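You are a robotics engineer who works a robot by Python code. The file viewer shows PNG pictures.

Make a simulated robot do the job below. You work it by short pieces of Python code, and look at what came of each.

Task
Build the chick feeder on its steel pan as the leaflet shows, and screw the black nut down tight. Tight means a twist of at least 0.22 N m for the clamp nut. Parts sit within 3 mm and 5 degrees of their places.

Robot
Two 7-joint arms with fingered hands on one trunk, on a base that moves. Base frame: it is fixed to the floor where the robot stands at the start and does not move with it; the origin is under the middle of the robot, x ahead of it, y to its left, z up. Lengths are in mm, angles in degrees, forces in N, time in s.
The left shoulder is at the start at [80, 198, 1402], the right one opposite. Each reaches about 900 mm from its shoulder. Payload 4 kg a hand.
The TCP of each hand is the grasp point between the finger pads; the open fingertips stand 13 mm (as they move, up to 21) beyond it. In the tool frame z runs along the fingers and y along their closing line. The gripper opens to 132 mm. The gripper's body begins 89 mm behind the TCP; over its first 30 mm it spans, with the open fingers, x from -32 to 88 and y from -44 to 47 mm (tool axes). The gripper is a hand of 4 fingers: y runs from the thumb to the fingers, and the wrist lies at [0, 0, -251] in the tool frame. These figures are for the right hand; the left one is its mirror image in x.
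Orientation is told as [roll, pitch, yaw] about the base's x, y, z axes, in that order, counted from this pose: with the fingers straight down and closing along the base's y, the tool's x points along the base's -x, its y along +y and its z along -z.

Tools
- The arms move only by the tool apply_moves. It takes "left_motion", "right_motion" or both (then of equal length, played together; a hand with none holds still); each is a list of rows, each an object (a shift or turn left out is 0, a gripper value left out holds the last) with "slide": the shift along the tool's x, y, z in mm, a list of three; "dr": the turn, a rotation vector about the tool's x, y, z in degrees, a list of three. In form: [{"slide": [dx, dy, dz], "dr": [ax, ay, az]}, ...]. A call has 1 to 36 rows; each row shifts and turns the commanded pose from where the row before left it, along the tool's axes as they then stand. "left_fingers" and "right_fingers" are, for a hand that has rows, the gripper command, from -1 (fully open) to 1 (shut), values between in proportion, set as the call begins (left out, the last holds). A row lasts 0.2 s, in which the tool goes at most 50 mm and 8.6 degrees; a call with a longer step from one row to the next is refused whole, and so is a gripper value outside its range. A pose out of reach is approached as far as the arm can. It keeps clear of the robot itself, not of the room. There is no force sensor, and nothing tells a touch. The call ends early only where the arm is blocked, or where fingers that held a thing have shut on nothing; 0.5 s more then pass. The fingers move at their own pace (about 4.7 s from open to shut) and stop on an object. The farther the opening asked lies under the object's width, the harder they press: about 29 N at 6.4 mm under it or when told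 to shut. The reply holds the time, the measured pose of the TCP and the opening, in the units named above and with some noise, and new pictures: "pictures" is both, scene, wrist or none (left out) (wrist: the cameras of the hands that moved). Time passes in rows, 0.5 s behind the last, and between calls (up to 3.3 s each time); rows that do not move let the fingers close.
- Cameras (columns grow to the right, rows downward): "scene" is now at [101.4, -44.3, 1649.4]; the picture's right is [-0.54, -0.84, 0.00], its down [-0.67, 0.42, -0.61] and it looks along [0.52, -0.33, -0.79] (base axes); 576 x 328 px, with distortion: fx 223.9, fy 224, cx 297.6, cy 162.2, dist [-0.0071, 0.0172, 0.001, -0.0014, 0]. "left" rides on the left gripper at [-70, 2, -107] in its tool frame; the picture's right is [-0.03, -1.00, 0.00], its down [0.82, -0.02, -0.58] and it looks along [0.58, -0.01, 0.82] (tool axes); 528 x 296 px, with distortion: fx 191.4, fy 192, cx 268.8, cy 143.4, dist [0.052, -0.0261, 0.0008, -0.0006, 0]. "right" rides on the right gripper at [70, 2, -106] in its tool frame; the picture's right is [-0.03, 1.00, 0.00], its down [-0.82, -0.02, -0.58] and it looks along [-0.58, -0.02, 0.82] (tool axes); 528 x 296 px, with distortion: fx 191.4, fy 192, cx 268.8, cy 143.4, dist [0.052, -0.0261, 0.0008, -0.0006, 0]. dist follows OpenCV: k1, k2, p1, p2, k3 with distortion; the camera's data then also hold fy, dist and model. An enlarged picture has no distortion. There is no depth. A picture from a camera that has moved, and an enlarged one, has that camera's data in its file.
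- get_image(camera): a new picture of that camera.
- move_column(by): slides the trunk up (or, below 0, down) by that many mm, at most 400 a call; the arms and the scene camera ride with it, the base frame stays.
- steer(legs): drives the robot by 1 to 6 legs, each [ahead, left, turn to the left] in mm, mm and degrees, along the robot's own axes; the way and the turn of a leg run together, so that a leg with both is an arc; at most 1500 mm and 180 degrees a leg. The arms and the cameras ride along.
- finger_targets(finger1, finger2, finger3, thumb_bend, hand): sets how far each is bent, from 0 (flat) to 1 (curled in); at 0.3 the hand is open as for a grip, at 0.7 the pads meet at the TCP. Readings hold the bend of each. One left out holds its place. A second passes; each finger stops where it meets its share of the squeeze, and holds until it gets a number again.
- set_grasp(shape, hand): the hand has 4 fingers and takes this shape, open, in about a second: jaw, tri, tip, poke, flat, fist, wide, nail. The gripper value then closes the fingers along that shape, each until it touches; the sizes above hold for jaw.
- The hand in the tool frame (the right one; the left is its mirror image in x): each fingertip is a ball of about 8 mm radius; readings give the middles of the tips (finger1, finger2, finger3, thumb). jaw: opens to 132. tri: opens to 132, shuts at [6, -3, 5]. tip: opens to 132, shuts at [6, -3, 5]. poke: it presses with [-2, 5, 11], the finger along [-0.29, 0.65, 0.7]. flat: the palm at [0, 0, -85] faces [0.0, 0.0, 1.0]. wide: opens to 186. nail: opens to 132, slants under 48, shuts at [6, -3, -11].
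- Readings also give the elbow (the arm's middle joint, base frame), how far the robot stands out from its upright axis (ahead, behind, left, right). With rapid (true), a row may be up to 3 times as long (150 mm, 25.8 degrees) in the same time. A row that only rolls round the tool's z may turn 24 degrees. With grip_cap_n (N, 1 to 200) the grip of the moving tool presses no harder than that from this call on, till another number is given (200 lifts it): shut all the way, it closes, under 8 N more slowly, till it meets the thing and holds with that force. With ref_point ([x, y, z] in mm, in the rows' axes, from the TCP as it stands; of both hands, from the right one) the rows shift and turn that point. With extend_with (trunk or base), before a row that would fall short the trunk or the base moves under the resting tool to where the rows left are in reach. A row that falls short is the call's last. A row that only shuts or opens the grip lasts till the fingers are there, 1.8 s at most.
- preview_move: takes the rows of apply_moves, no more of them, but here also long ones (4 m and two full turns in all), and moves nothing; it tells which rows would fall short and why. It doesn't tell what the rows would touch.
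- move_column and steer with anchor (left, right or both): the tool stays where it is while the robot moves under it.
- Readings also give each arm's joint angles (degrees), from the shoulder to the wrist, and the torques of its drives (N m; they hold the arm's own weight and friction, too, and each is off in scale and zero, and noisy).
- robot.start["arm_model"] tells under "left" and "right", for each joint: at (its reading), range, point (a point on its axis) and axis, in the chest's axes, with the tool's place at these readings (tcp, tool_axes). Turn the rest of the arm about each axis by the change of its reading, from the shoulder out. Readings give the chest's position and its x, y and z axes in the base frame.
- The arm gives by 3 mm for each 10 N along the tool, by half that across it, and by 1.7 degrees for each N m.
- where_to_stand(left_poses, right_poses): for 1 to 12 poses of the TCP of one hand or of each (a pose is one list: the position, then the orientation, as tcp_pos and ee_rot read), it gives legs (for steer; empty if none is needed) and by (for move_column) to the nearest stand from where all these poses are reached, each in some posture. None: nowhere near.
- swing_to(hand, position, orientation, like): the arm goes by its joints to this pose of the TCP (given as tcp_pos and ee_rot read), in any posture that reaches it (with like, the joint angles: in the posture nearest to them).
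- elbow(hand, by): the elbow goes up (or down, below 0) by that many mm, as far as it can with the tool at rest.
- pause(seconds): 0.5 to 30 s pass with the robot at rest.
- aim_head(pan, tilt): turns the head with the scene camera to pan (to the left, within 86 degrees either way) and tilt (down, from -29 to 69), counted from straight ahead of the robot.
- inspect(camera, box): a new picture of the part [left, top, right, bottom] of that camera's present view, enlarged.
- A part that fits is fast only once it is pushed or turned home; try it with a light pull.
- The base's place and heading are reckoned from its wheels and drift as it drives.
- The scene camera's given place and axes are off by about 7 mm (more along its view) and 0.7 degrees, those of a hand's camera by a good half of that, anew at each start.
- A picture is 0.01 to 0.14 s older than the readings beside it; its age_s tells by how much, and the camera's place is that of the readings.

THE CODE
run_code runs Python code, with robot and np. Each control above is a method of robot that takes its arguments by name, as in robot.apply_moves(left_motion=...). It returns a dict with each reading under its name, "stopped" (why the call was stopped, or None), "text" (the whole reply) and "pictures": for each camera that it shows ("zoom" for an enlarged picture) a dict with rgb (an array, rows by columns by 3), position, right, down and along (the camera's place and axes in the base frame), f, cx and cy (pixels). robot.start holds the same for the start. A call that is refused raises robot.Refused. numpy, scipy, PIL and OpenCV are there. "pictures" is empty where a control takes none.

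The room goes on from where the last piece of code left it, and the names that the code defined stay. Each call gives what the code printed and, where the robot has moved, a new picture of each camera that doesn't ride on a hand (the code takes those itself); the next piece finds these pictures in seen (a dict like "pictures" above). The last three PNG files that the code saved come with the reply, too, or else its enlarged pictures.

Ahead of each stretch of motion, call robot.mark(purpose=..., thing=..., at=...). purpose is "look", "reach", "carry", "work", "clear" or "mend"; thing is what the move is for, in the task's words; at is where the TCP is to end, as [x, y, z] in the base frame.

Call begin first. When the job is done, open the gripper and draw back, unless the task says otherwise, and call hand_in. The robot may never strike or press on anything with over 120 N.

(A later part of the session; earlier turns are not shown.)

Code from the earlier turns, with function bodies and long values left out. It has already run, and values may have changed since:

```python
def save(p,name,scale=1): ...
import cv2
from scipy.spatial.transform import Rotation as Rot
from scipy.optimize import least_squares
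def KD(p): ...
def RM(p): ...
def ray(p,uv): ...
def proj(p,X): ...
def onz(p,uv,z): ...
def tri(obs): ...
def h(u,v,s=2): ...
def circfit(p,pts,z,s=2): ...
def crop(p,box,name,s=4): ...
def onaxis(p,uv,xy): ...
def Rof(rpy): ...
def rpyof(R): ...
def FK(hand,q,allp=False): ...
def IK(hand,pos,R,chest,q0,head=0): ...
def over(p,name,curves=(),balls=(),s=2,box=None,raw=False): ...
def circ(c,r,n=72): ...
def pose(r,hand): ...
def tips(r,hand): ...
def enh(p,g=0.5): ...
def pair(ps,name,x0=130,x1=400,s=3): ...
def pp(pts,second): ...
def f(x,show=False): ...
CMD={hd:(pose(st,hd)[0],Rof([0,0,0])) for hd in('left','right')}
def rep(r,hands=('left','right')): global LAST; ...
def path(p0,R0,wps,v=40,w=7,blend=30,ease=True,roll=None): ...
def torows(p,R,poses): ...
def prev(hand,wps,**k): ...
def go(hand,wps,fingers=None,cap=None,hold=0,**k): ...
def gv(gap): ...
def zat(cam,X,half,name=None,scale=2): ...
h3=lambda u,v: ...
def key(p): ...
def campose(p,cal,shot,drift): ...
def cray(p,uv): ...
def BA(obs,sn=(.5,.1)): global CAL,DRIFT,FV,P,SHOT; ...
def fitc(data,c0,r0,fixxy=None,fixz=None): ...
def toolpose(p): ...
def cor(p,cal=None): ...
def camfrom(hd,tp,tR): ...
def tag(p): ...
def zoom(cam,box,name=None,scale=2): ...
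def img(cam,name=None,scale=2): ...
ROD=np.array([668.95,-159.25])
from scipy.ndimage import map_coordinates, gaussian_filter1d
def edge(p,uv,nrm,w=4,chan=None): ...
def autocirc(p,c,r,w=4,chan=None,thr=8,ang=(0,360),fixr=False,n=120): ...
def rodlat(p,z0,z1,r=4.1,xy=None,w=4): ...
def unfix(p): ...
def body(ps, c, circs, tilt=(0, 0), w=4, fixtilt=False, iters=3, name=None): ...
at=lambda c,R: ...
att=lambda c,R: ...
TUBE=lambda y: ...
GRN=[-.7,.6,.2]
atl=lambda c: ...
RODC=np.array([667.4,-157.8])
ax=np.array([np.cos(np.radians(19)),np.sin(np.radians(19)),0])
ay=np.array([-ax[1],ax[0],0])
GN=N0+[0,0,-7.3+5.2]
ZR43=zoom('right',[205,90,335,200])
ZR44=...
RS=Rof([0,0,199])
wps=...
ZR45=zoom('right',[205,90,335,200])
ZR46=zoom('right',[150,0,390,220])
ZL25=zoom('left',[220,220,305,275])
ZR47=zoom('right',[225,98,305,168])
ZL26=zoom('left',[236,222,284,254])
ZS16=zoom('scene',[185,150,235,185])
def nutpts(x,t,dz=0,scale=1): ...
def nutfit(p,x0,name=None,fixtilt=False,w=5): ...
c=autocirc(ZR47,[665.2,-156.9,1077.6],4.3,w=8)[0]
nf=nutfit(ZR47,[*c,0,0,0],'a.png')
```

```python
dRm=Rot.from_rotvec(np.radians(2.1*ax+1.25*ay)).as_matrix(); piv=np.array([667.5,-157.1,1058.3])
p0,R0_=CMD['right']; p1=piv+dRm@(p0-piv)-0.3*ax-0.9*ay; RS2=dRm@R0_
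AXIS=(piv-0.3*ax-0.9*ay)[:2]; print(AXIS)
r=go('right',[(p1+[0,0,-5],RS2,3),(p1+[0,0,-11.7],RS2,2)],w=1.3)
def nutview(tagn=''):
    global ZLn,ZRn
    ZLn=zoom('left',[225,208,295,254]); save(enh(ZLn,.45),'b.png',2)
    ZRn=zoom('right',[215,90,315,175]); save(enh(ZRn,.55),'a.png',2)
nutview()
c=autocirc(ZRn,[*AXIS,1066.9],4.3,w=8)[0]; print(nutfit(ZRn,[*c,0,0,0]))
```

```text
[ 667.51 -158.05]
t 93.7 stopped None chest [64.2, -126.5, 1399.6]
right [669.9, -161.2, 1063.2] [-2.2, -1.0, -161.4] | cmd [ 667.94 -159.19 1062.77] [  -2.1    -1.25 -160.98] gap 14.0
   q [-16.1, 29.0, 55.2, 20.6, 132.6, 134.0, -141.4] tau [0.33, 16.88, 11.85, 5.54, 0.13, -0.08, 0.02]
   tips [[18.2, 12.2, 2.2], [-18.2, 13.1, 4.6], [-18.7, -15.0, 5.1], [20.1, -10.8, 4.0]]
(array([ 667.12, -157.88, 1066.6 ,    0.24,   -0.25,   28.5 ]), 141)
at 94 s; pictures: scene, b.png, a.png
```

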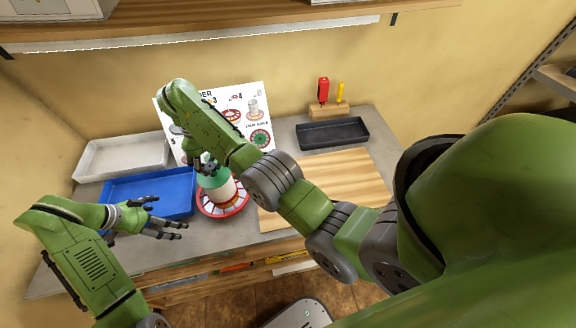

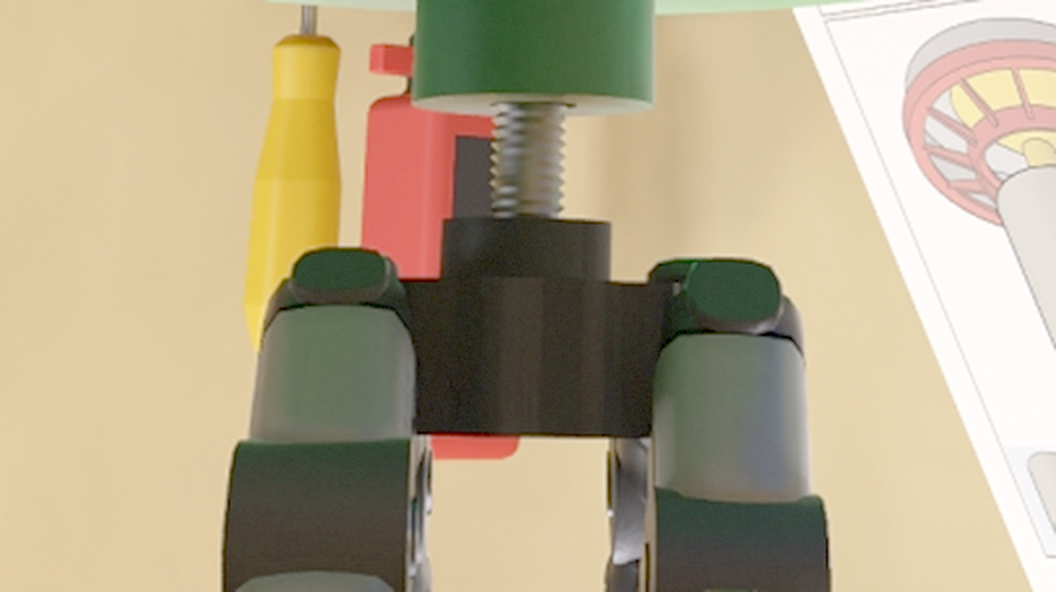

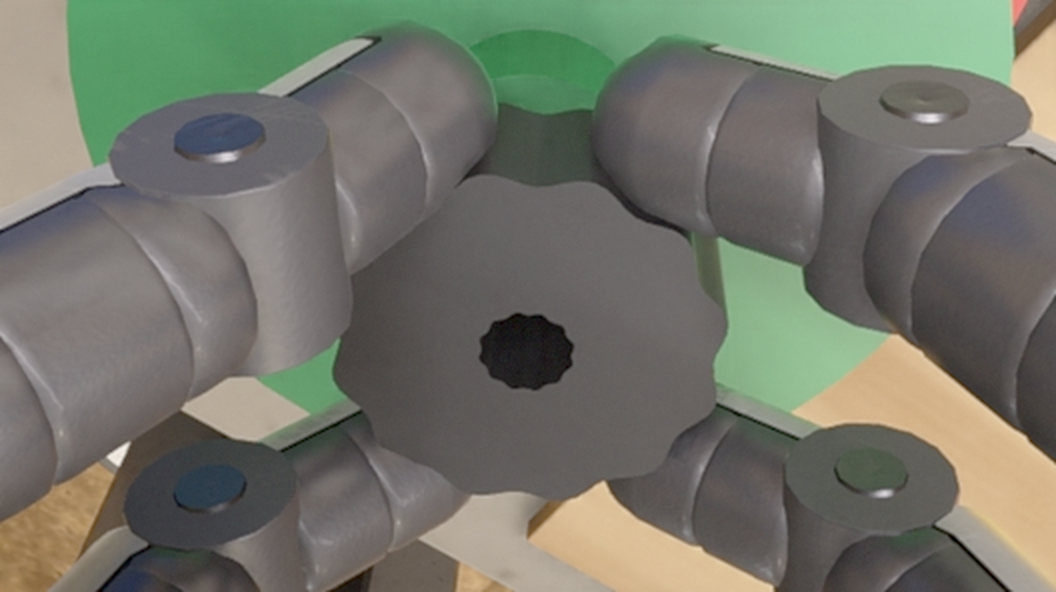

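```python
def gapm(p):
    # heights (mm) of dark boss bottom edge on the wall side, read in the left camera
    I=np.asarray(p['rgb']).astype(float); q=cor(p); zs=np.arange(1026,1062,.05)
    lat=np.array([.948,.318]); c=ROD+lat*1.5
    prof=np.mean([np.array([map_coordinates(I[...,k],proj(q,np.c_[np.tile(c+lat*s,(len(zs),1)),zs]).T[::-1],order=1) for k in range(3)]).T for s in (6,6.7,7.4)],0)
    Rr=prof[:,0]; g=gaussian_filter1d(Rr,4,order=1)
    return round(float(zs[np.argmax(g)]),2),round(float(zs[np.argmin(g)]),2)
print(gapm(ZLn))
r=go('right',[(CMD['right'][0]+[0,0,-3],None,1.5)])
nutview(); print(gapm(ZLn))
c=autocirc(ZRn,[*AXIS,1063.9],4.3,w=8)[0]; print(nutfit(ZRn,[*c,0,0,0]))
```

```text
(1033.7, 1045.9)
t 95.0 stopped None chest [64.5, -126.4, 1399.6]
right [670.6, -160.8, 1060.7] [-2.2, -1.0, -161.4] | cmd [ 667.94 -159.19 1059.77] [  -2.1    -1.25 -160.98] gap 14.7
   q [-16.1, 28.5, 55.1, 21.0, 132.8, 133.6, -141.1] tau [0.37, 15.73, 12.15, 5.21, 0.09, 0.08, 0.04]
   tips [[18.2, 12.2, 2.2], [-17.0, 12.1, 3.7], [-17.7, -15.5, 3.8], [20.3, -11.0, 3.4]]
(1033.9, 1042.8)
(array([ 667.29, -157.98, 1064.01,    0.36,   -0.18,   28.49]), 137)
at 95 s; pictures: scene, b.png, a.png
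```

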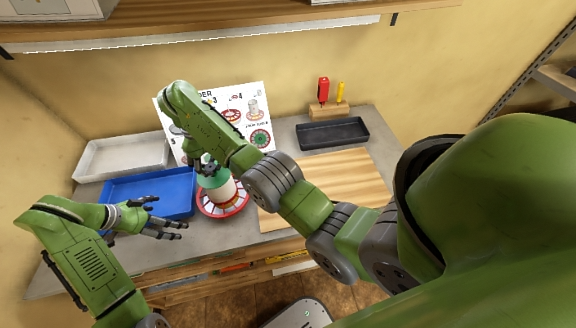

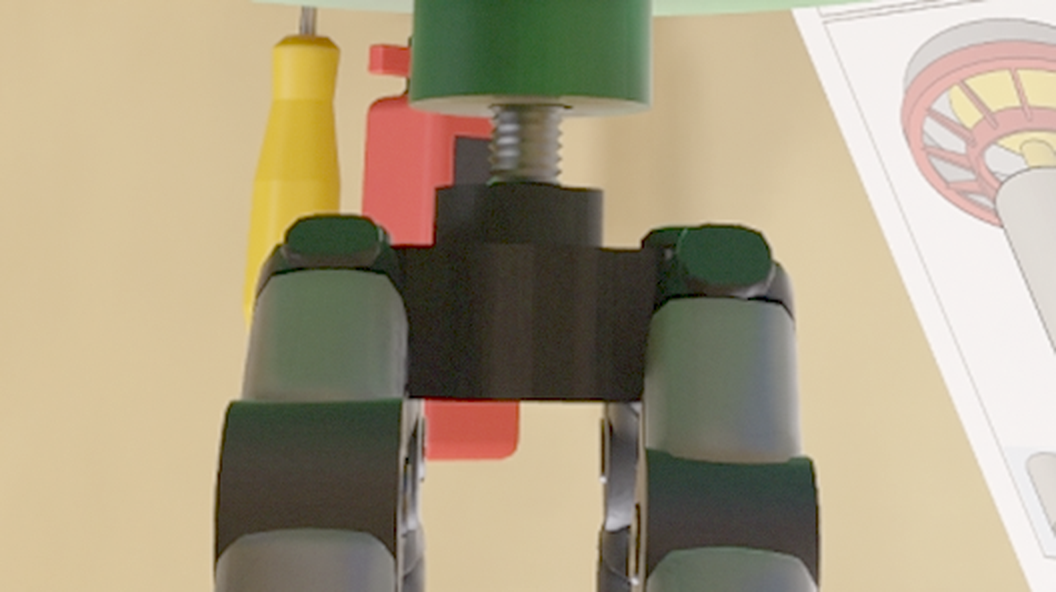

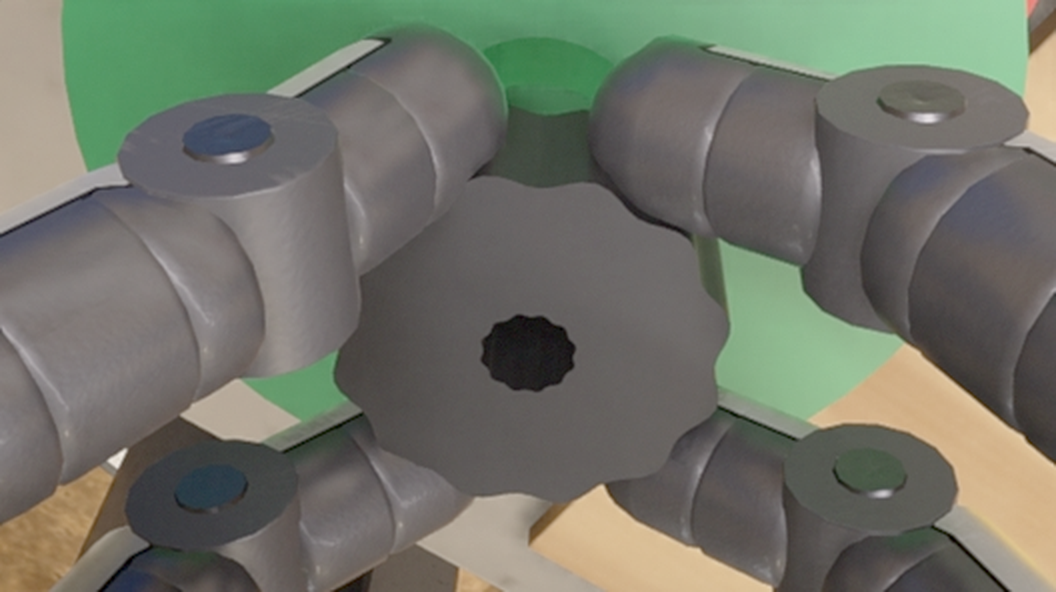

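```python
r=go('right',[(CMD['right'][0]+[0,0,-3]+0.4*ax,None,1.5)]); AXIS=AXIS+0.4*ax[:2]
nutview(); print(gapm(ZLn))
c=autocirc(ZRn,[*AXIS,1061],4.3,w=8)[0]; print(nutfit(ZRn,[*c,0,0,0]))
```

```text
t 96.1 stopped None chest [64.4, -126.6, 1399.6]
right [669.8, -160.9, 1055.8] [-2.2, -1.0, -161.5] | cmd [ 668.31 -159.06 1056.77] [  -2.1    -1.25 -160.98] gap 14.7
   q [-16.2, 28.7, 54.4, 21.2, 133.1, 133.1, -140.7] tau [0.19, 16.33, 12.69, 5.27, 0.28, 0.12, -0.01]
   tips [[18.2, 12.2, 2.2], [-17.0, 12.1, 3.7], [-17.7, -15.5, 3.8], [20.6, -10.9, 4.1]]
(1060.15, 1039.95)
(array([ 667.65, -157.77, 1060.89,   -0.12,   -0.29,   28.42]), 136)
at 96 s; pictures: scene, b.png, a.png
```

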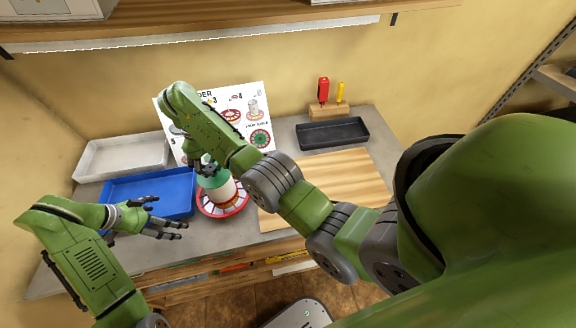

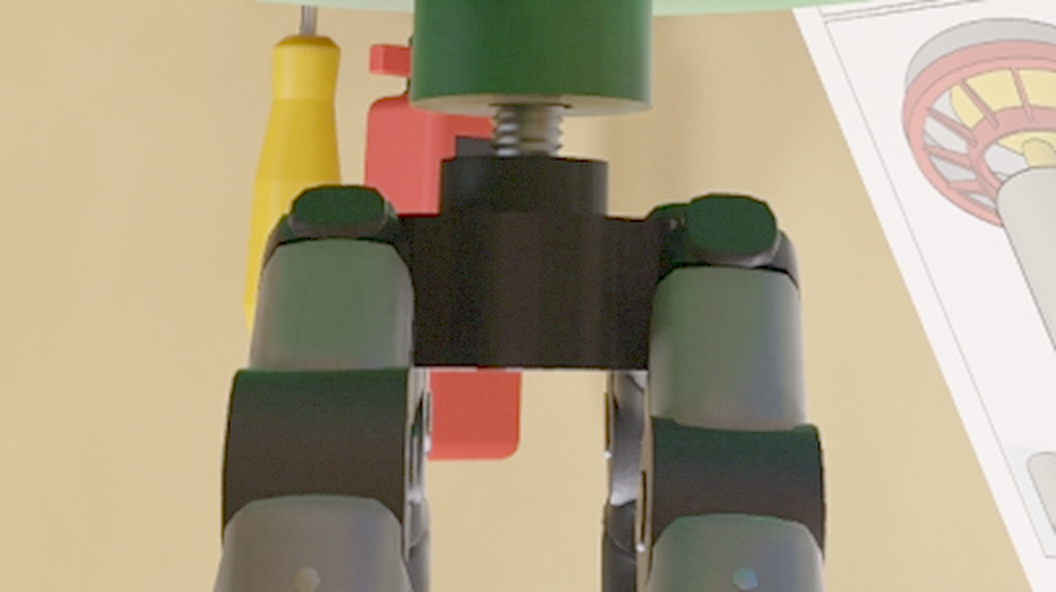

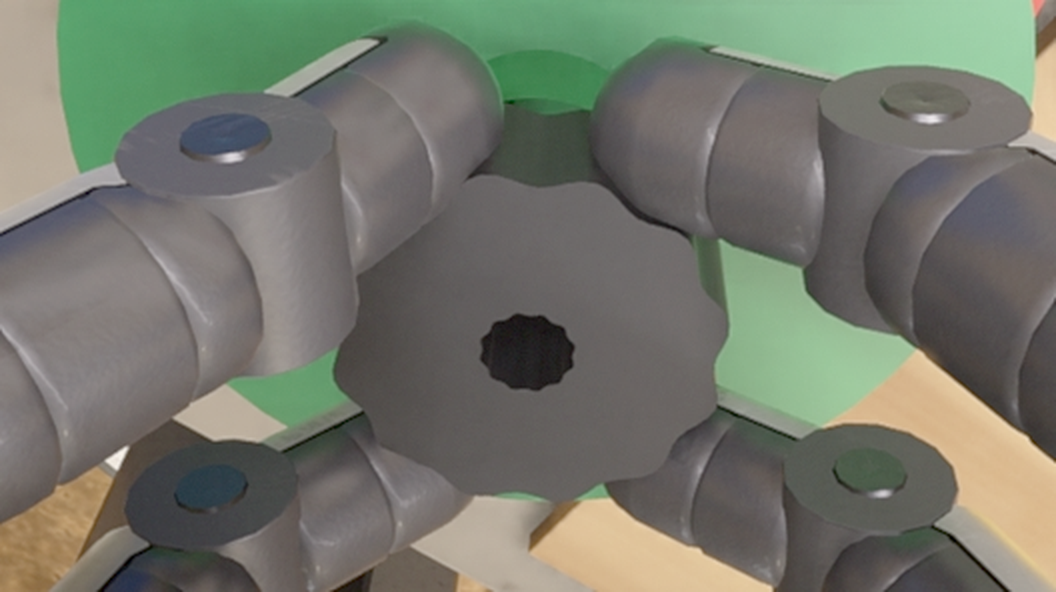

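```python
r=go('right',[(CMD['right'][0]+[0,0,-3.5],None,1.5)])
nutview(); print(gapm(ZLn))
c=autocirc(ZRn,[*AXIS,1058],4.3,w=8)[0]; print(nutfit(ZRn,[*c,0,0,0]))
```

```text
t 97.2 stopped None chest [62.2, -126.8, 1401.3]
right [669.9, -160.8, 1055.4] [-2.2, -0.9, -161.5] | cmd [ 668.31 -159.06 1053.27] [  -2.1    -1.25 -160.98] gap 14.6
   q [-16.1, 28.9, 54.0, 21.3, 133.4, 132.8, -140.5] tau [0.05, 13.91, 9.79, 4.48, 0.43, -0.36, 0.08]
   tips [[18.2, 12.2, 2.2], [-17.0, 12.1, 3.7], [-17.7, -15.5, 3.8], [20.6, -10.9, 4.1]]
(1059.25, 1039.0)
(array([ 667.57, -157.86, 1057.59,   -0.1 ,    0.17,   28.45]), 138)
at 97 s; pictures: scene, b.png, a.png
```

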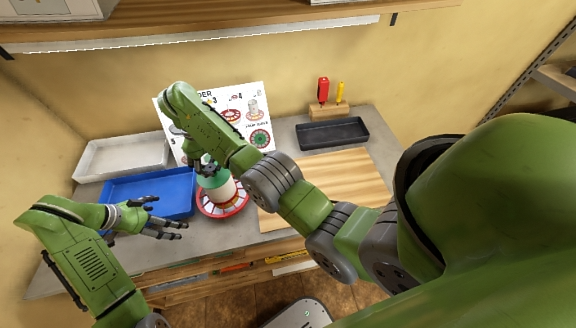

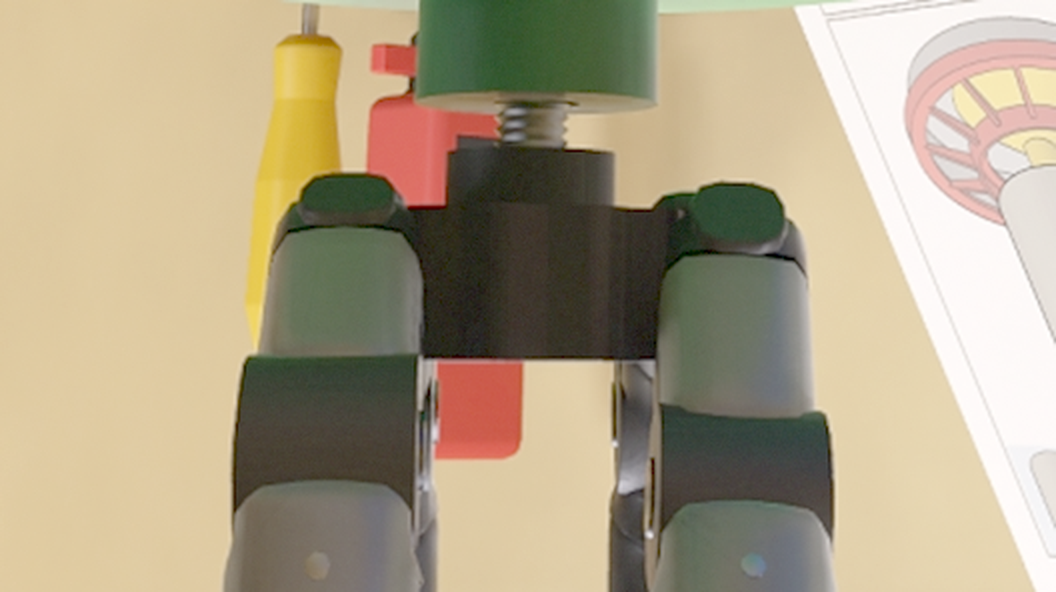

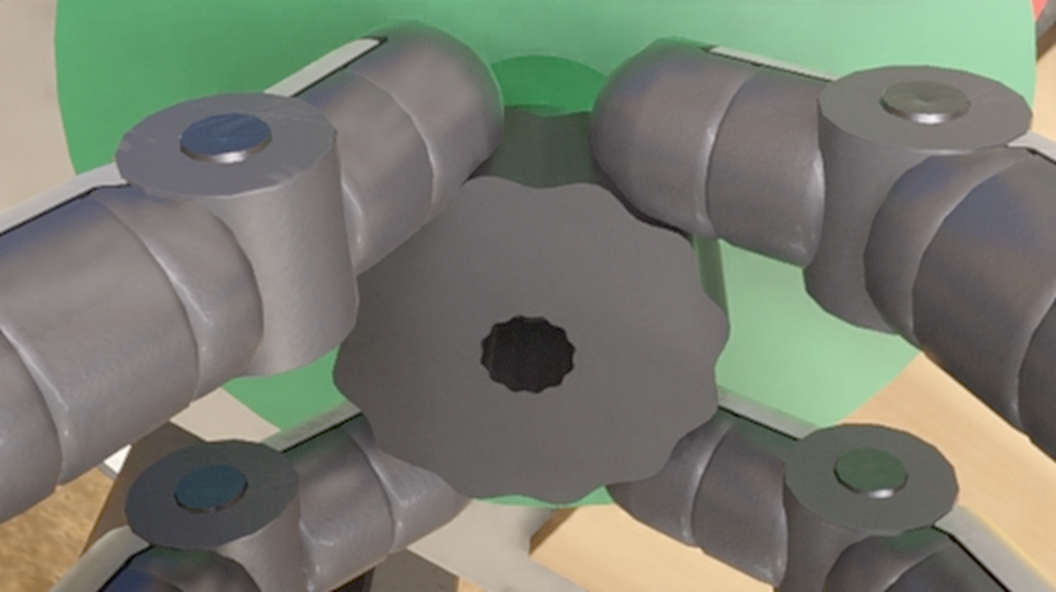

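```python
def gapm(p):
    I=np.asarray(p['rgb']).astype(float); q=cor(p); zs=np.arange(1028,1044,.05); lat=np.array([.948,.318]); c=ROD+lat*1.5
    Rr=np.mean([map_coordinates(I[...,0],proj(q,np.c_[np.tile(c+lat*s,(len(zs),1)),zs]).T[::-1],order=1) for s in (6,6.7,7.4)],0); g=gaussian_filter1d(Rr,4,order=1)
    a,b=zs[np.argmax(g)],zs[np.argmin(g)]; return round(float(a),2),round(float(b),2),round(float(b-a),2)
def panstate(name=None):
    p=zoom('left',[180,65,350,175],name); b=body([p],[671,-160.5,895],[(0,100.09,(20,230),[.8,-.6,0]),(22.3,56.2,(10,210),None)],fixtilt=True)[0]
    I=np.asarray(p['rgb']).astype(float); red=I[...,0]-1.5*I[...,1]; t=np.radians(np.arange(64,154,.25))
    v=np.mean([map_coordinates(red,proj(cor(p),b[:3]+np.c_[r_*np.cos(t),r_*np.sin(t),0*t+(91-r_)*.5]).T[::-1],order=1) for r_ in(74,78,82)],0); v=np.clip(v,0,None)
    return b[:3],round(float(np.degrees(np.angle((v*np.exp(12j*t)).sum()))/12),2)
print(panstate())
def turn(deg,dz=0,rate=8.3,axis=None,fingers=None,cap=None):
    p0,R0_=CMD['right']; c=np.r_[AXIS if axis is None else axis,0]; n=max(1,int(np.ceil(abs(deg)/rate+(1 if abs(deg)>2*rate else 0))))
    wgt=np.ones(n); 
    if n>3: wgt[0]=wgt[-1]=.5
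    fr=np.cumsum(wgt)/wgt.sum(); ps=[]
    for f_ in fr:
        Q=Rot.from_euler('z',-deg*f_,degrees=True).as_matrix(); ps.append((c+Q@(p0-c)+[0,0,dz*f_],Q@R0_))
    a={'right_motion':torows(p0,R0_,ps)}
    if fingers is not None: a['right_fingers']=fingers
    if cap is not None: a['grip_cap_n']=cap
    r=robot.apply_moves(**a); CMD['right']=ps[-1]; rep(r,['right']); return r
AXIS=np.array([667.65,-157.9])
robot.mark(purpose='work',thing='black nut',at=[*AXIS,1050])
r=turn(90)
nutview(); print(gapm(ZLn),panstate('c.png'))
c=autocirc(ZRn,[*AXIS,1057.6],4.3,w=8)[0]; print(nutfit(ZRn,[*c,0,0,0]))
```

```text
(array([ 671.14, -160.87,  894.69]), 11.16)
t 99.9 stopped None chest [61.9, -127.0, 1401.2]
right [669.0, -159.3, 1056.4] [-2.3, -1.2, 108.9] | cmd [ 666.49 -158.56 1053.27] [ -2.1   -1.25 109.02] gap 14.8
   q [-16.6, 26.4, 43.8, 41.8, 126.6, 141.3, -56.5] tau [-0.24, 12.95, 9.36, 3.43, 0.61, 0.03, 0.07]
   tips [[18.2, 12.2, 2.2], [-18.1, 13.1, 3.4], [-18.1, -13.8, 3.7], [20.6, -10.9, 4.1]]
(1035.4, 1038.55, 3.15) (array([ 671.19, -160.84,  894.56]), 11.15)
(array([ 667.59, -157.82, 1057.75,   -0.28,   -0.16,   29.01]), 142)
at 100 s; pictures: scene, b.png, a.png, c.png
```

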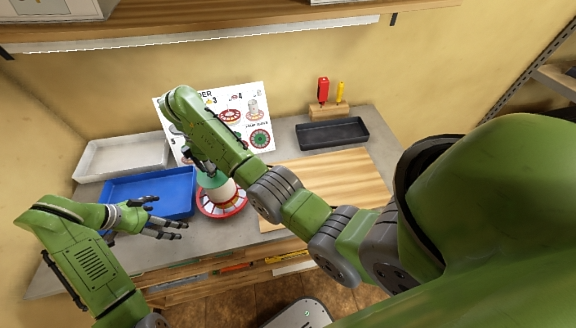

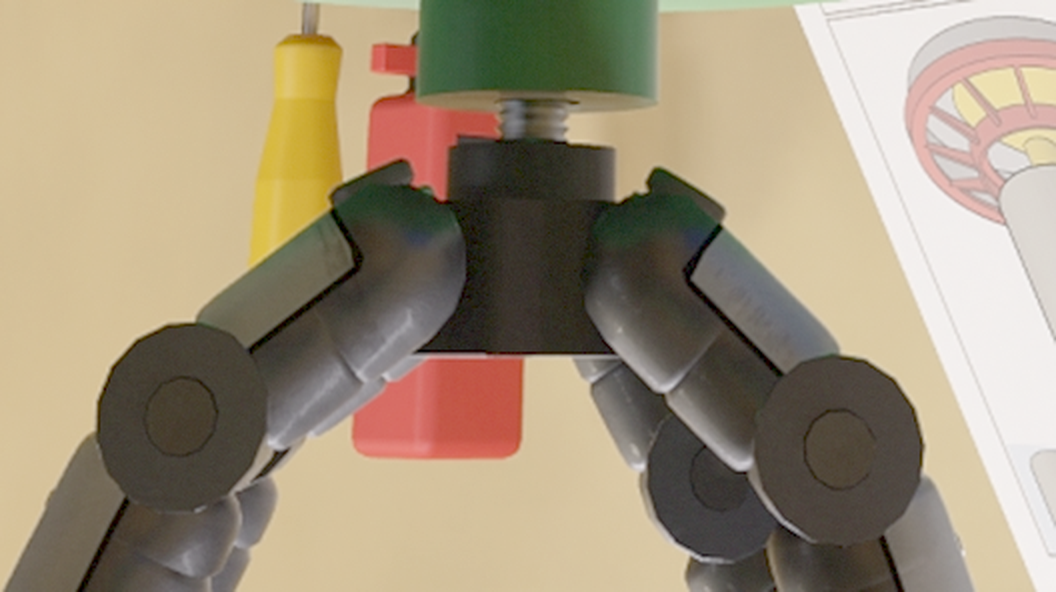

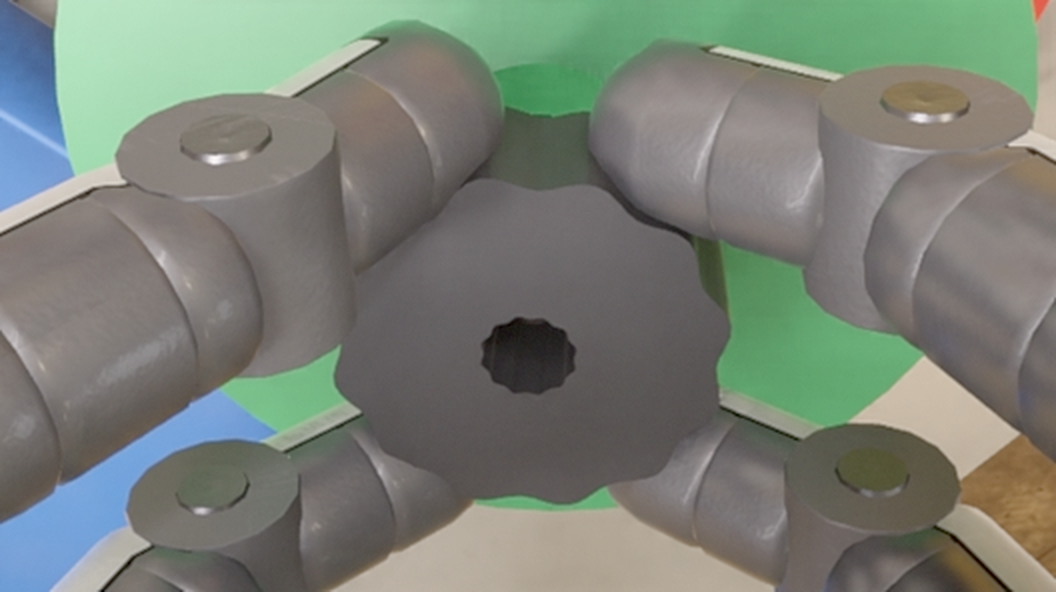

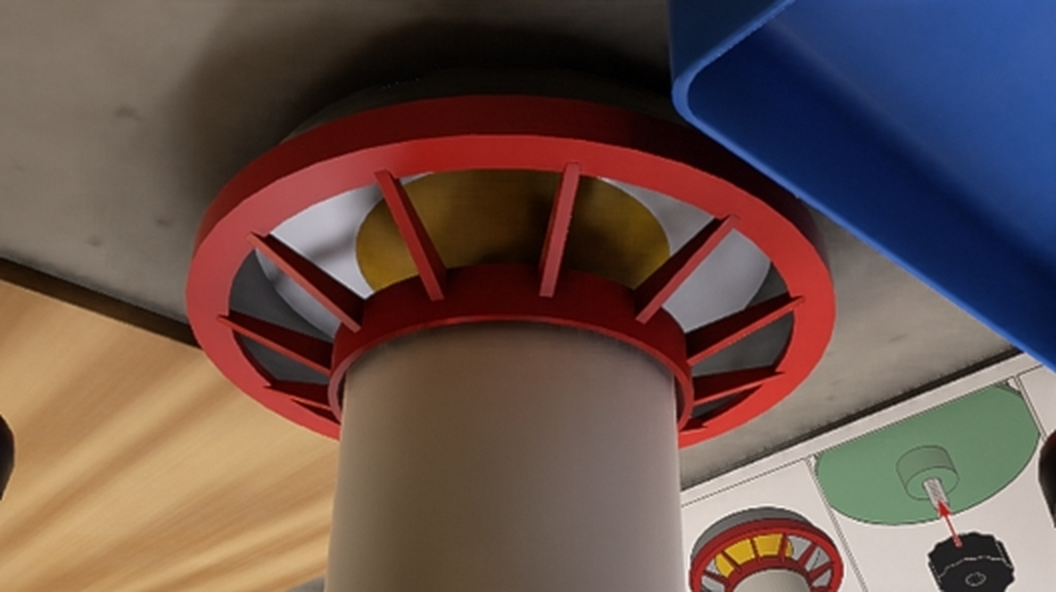

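```python
r=turn(212)
nutview(); print(gapm(ZLn),panstate())
c=autocirc(ZRn,[*AXIS,1057.6],4.3,w=8)[0]; print(nutfit(ZRn,[*c,0,0,0])); t=toolpose(ZRn); print(t[0],rpyof(t[1]))
print([ (k,v) for k,v in r.items() if 'allow' in k])
```

```text
t 105.6 stopped None chest [61.7, -125.5, 1404.5]
right [669.7, -158.6, 1055.3] [-1.9, -1.3, -103.4] | cmd [ 668.99 -157.95 1053.27] [  -2.1    -1.25 -102.98] gap 14.8
   q [-17.3, 45.6, 5.2, 64.6, 107.2, 162.2, 138.1] tau [0.47, 16.08, 9.92, 3.72, 0.25, 0.18, 0.12]
   tips [[18.2, 12.2, 2.2], [-17.9, 12.9, 3.1], [-17.6, -15.1, 4.5], [19.9, -10.9, 3.0]]
(1035.5, 1037.9, 2.4) (array([ 671.16, -160.98,  894.62]), 11.21)
(array([ 667.49, -157.76, 1058.27,    0.23,    0.25,   27.22]), 142)
[ 671.28 -159.42 1055.76] [  -1.98   -1.23 -103.29]
[("right joints allow a turn about the tool's z of", [30.0, -340.0])]
at 106 s; pictures: scene, b.png, a.png
```

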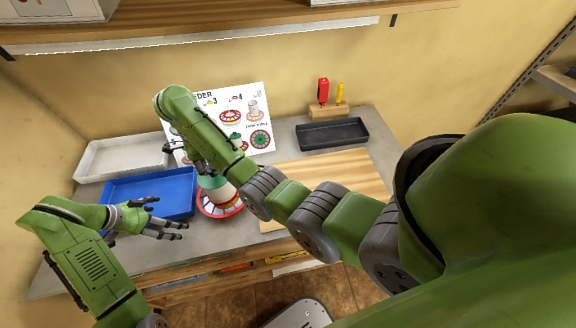

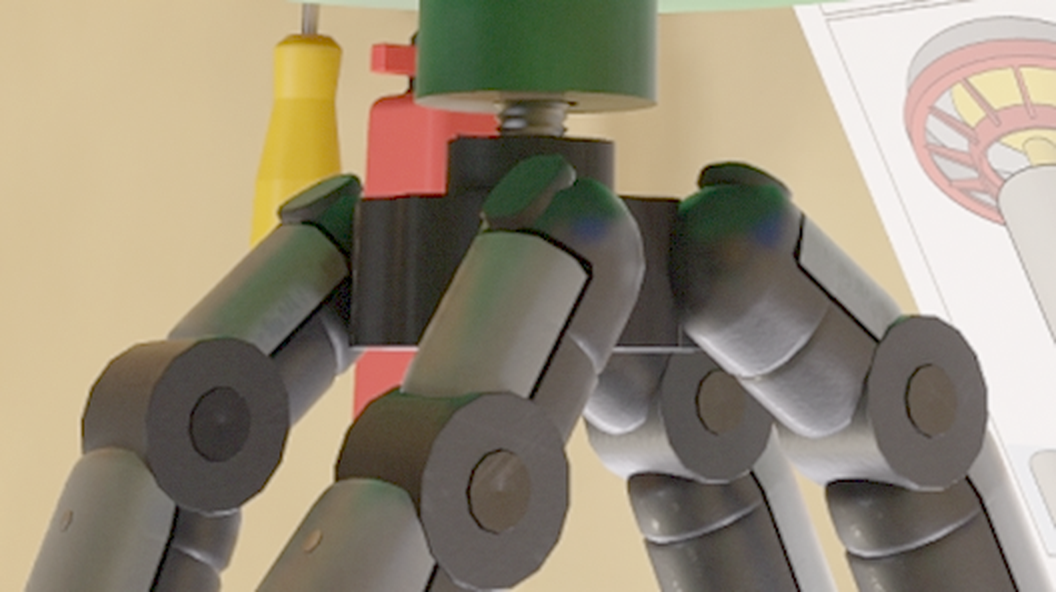

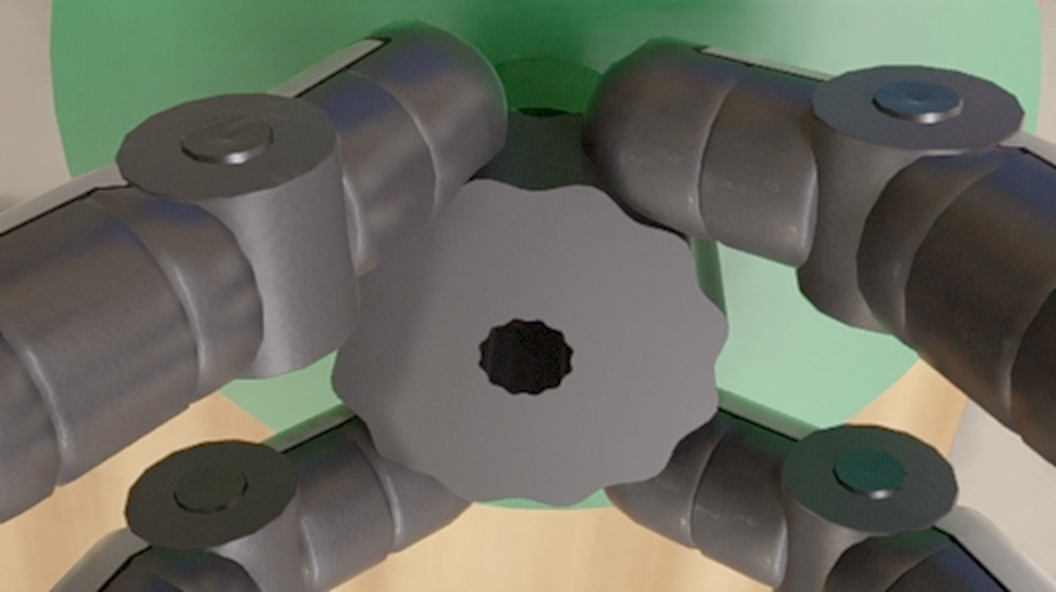

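```python
yaw=-102.98
AXIS=np.array([667.6,-157.85])
r=go('right',[(CMD['right'][0]+[0,0,1.4],None,2)],fingers=gv(38),hold=1)
print(r['right_fingertips'])
r=go('right',[(np.r_[AXIS,1056.5],Rof([0,0,yaw+5.2]),4)],w=8) if min(abs(t[1]) for t in r['right_fingertips'])>21 else None
if r:
    yaw+=5.2
    nutview(); print(gapm(ZLn))
    c=autocirc(ZRn,[*AXIS,1058.6],4.3,w=8)[0]; print(nutfit(ZRn,[*c,0,0,0],fixtilt=True))
    print(robot.preview_move(right_motion=[{'dr':[0,0,-22.3]}]*13+[{'dr':[0,0,22],'slide':[0,0,.076]}]*14)['text'])
```

```text
t 107.1 stopped None chest [63.1, -125.8, 1405.0]
right [670.1, -158.4, 1055.3] [-1.9, -1.3, -103.4] | cmd [ 668.99 -157.95 1054.67] [  -2.1    -1.25 -102.98] gap 38.5
   q [-17.3, 45.4, 5.6, 64.6, 106.8, 162.7, 137.7] tau [0.07, 17.91, 11.33, 4.54, 0.06, -0.02, 0.03]
   tips [[17.7, 26.2, 4.9], [-17.7, 27.4, 5.2], [-17.4, -26.8, 5.4], [17.9, -27.4, 5.2]]
[[17.7, 26.2, 4.9], [-17.7, 27.4, 5.2], [-17.4, -26.8, 5.4], [17.9, -27.4, 5.2]]
t 108.0 stopped None chest [62.7, -125.8, 1405.0]
right [669.3, -157.7, 1056.4] [0.1, 0.3, -98.5] | cmd [ 667.6  -157.85 1056.5 ] [  0.     0.   -97.78] gap 38.5
   q [-17.3, 42.3, 7.5, 68.2, 107.7, 162.0, 133.4] tau [0.78, 17.21, 10.82, 5.03, 0.2, -0.14, 0.05]
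   tips [[17.7, 26.2, 4.9], [-17.7, 27.4, 5.2], [-17.4, -26.8, 5.4], [17.9, -27.4, 5.2]]
(1035.55, 1038.0, 2.45)
(array([ 667.39, -158.42, 1058.54,   -0.  ,    0.  ,   27.43]), 173)
every row is in reach
right fingertips at the last pose, as now bent (base frame): [[702.0, -154.0, 1051.0], [686.0, -187.0, 1051.0], [637.0, -163.0, 1050.0], [653.0, -130.0, 1051.0]]
at 108 s; pictures: scene, b.png, a.png
```

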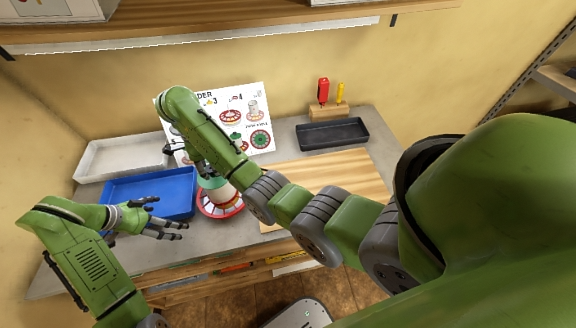

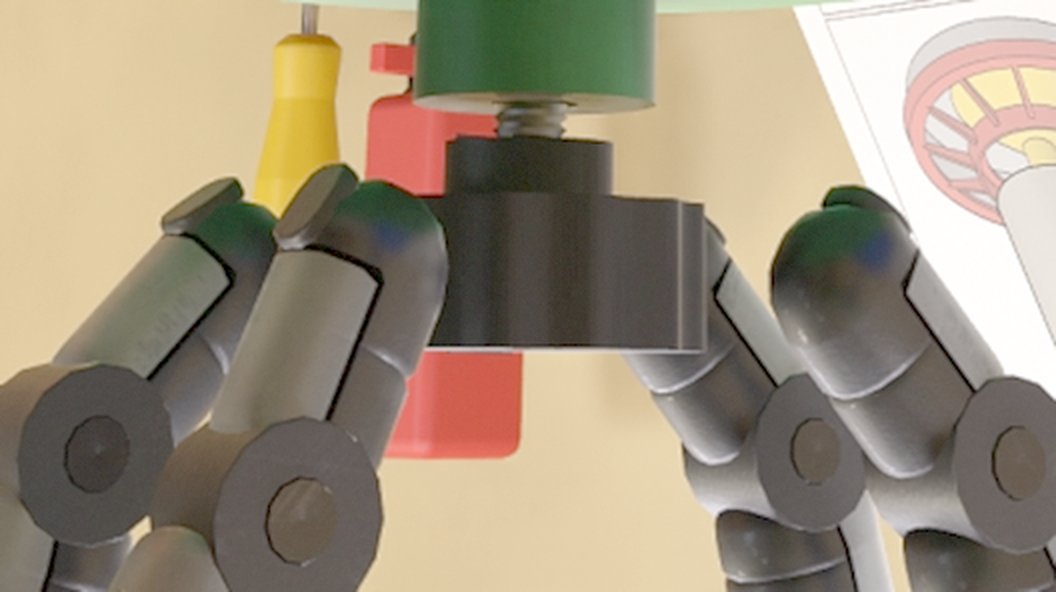

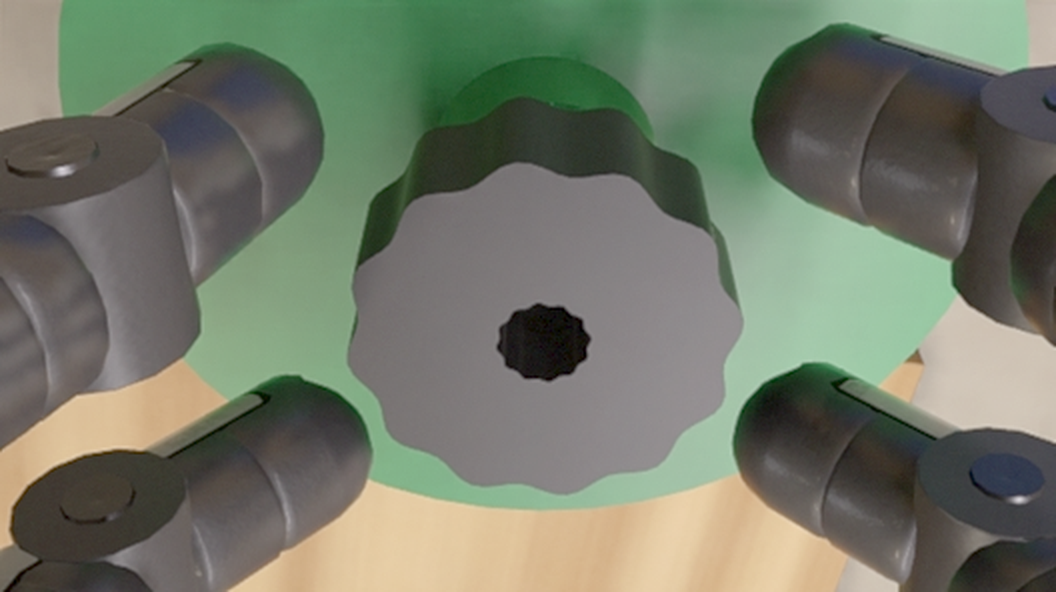

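```python
def roll(deg,dz=0,rate=22,fingers=None,cap=None,dxy=(0,0)):
    global yaw
    p0,R0_=CMD['right']; n=max(1,int(np.ceil(abs(deg)/rate+(1 if abs(deg)>2*rate else 0)))); wgt=np.ones(n)
    if n>3: wgt[0]=wgt[-1]=.5
    wgt/=wgt.sum(); rows=[]; p,R=p0.copy(),R0_.copy()
    for w_ in wgt:
        d=np.r_[dxy,dz]*w_; rows.append({'slide':[float(x) for x in R.T@d],'dr':[0,0,float(deg*w_)]}); p=p+d; R=R@Rot.from_euler('z',deg*w_,degrees=True).as_matrix()
    a={'right_motion':rows}
    if fingers is not None: a['right_fingers']=fingers
    if cap is not None: a['grip_cap_n']=cap
    r=robot.apply_moves(**a); CMD['right']=(p,R); yaw-=deg; rep(r,['right'])
    if r['stopped']: print(r['text'])
    return r
def nutstate():
    nutview(); tp=CMD['right'][0]; c=autocirc(ZRn,tp+[0,0,2.1],4.3,w=8)[0]; x=nutfit(ZRn,[*c,0,0,0],fixtilt=True)
    print('boss z',gapm(ZLn)[1],'nut-tcp',x[0][:3]-tp,'phase',round(x[0][5]%30,1),'rel',round((x[0][5]-yaw)%30,1),x[1],'pan',panstate()); return x[0]
r=roll(-290); x=nutstate()
```

```text
t 111.3 stopped None chest [62.8, -125.8, 1405.0]
right [669.7, -158.1, 1056.5] [0.0, -0.1, -168.0] | cmd [ 667.6  -157.85 1056.5 ] [   0.      0.   -167.78] gap 38.5
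   q [-17.3, 27.2, 55.2, 22.2, 131.7, 131.9, -132.9] tau [0.23, 16.14, 12.03, 5.38, -0.02, -0.09, 0.07]
   tips [[17.7, 26.2, 4.9], [-17.7, 27.4, 5.2], [-17.4, -26.8, 5.4], [17.9, -27.4, 5.2]]
boss z 1038.2 nut-tcp [-0.49 -0.05  2.16] phase 27.2 rel 15.0 165 pan (array([ 670.85, -161.09,  894.88]), 11.18)
at 111 s; pictures: scene, b.png, a.png
```

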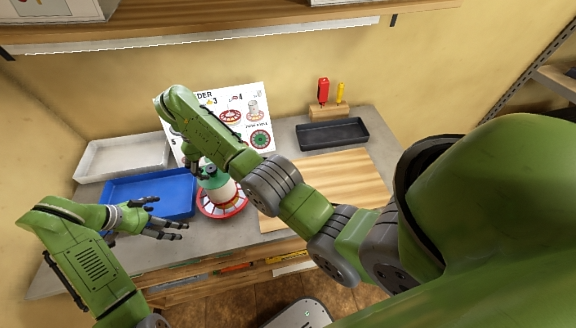

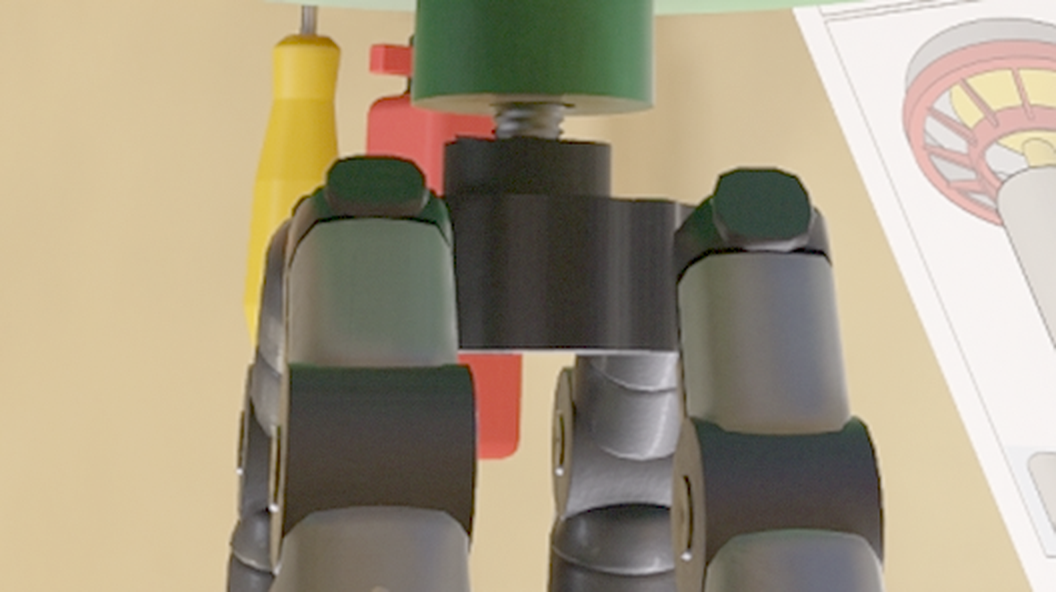

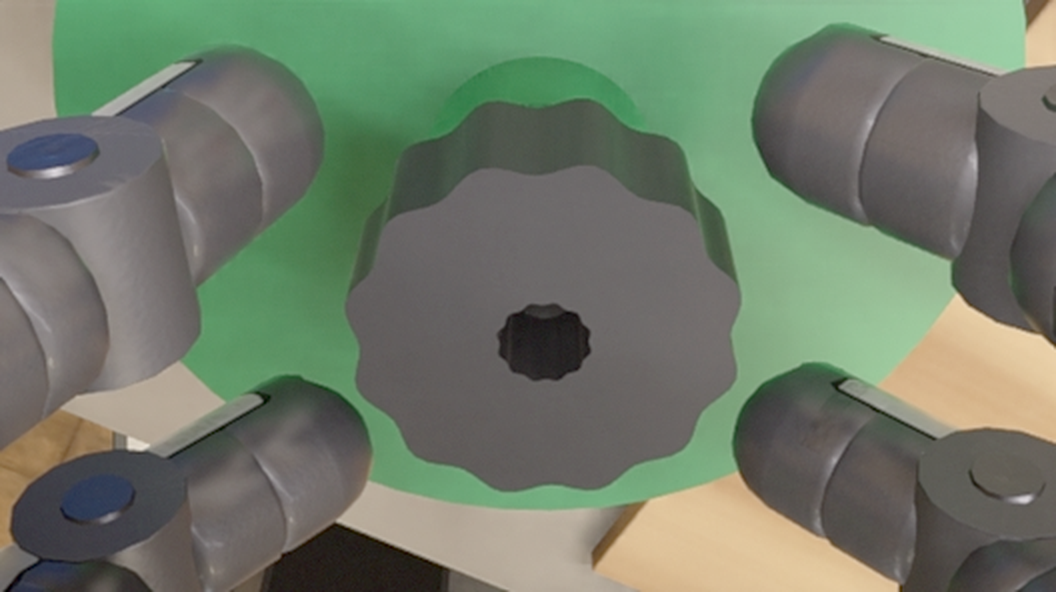

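```python
r=go('right',[],fingers=gv(12.5),cap=10,hold=1)
print('pan',panstate())
r=roll(300,dz=-1.6); x=nutstate()
```

```text
t 112.4 stopped None chest [62.9, -125.7, 1405.0]
right [669.6, -157.9, 1056.1] [0.0, -0.1, -168.1] | cmd [ 667.6  -157.85 1056.5 ] [   0.      0.   -167.78] gap 18.4
   q [-17.3, 27.1, 55.1, 22.3, 131.7, 131.9, -132.6] tau [0.87, 16.95, 12.55, 6.0, -0.05, -0.31, 0.06]
   tips [[18.4, 14.2, 3.6], [-17.6, 15.2, 3.9], [-17.9, -15.4, 3.7], [18.4, -14.6, 4.3]]
pan (array([ 670.77, -161.19,  894.94]), 11.15)
t 115.9 stopped None chest [63.3, -126.2, 1405.0]
right [670.6, -159.1, 1055.9] [-0.1, 0.3, -108.3] | cmd [ 667.6  -157.85 1054.9 ] [   0.      0.   -107.78] gap 16.9
   q [-17.2, 44.0, 3.5, 70.6, 107.1, 162.7, 142.7] tau [-0.34, 15.34, 10.22, 4.22, 0.31, 0.32, 0.03]
   tips [[17.6, 13.8, 3.8], [-17.6, 15.2, 3.9], [-18.2, -14.1, 3.9], [19.2, -13.5, 3.3]]
boss z 1037.4 nut-tcp [-0.13 -0.14  3.8 ] phase 29.6 rel 17.4 153 pan (array([ 670.88, -161.24,  895.07]), 10.69)
at 116 s; pictures: scene, b.png, a.png
```

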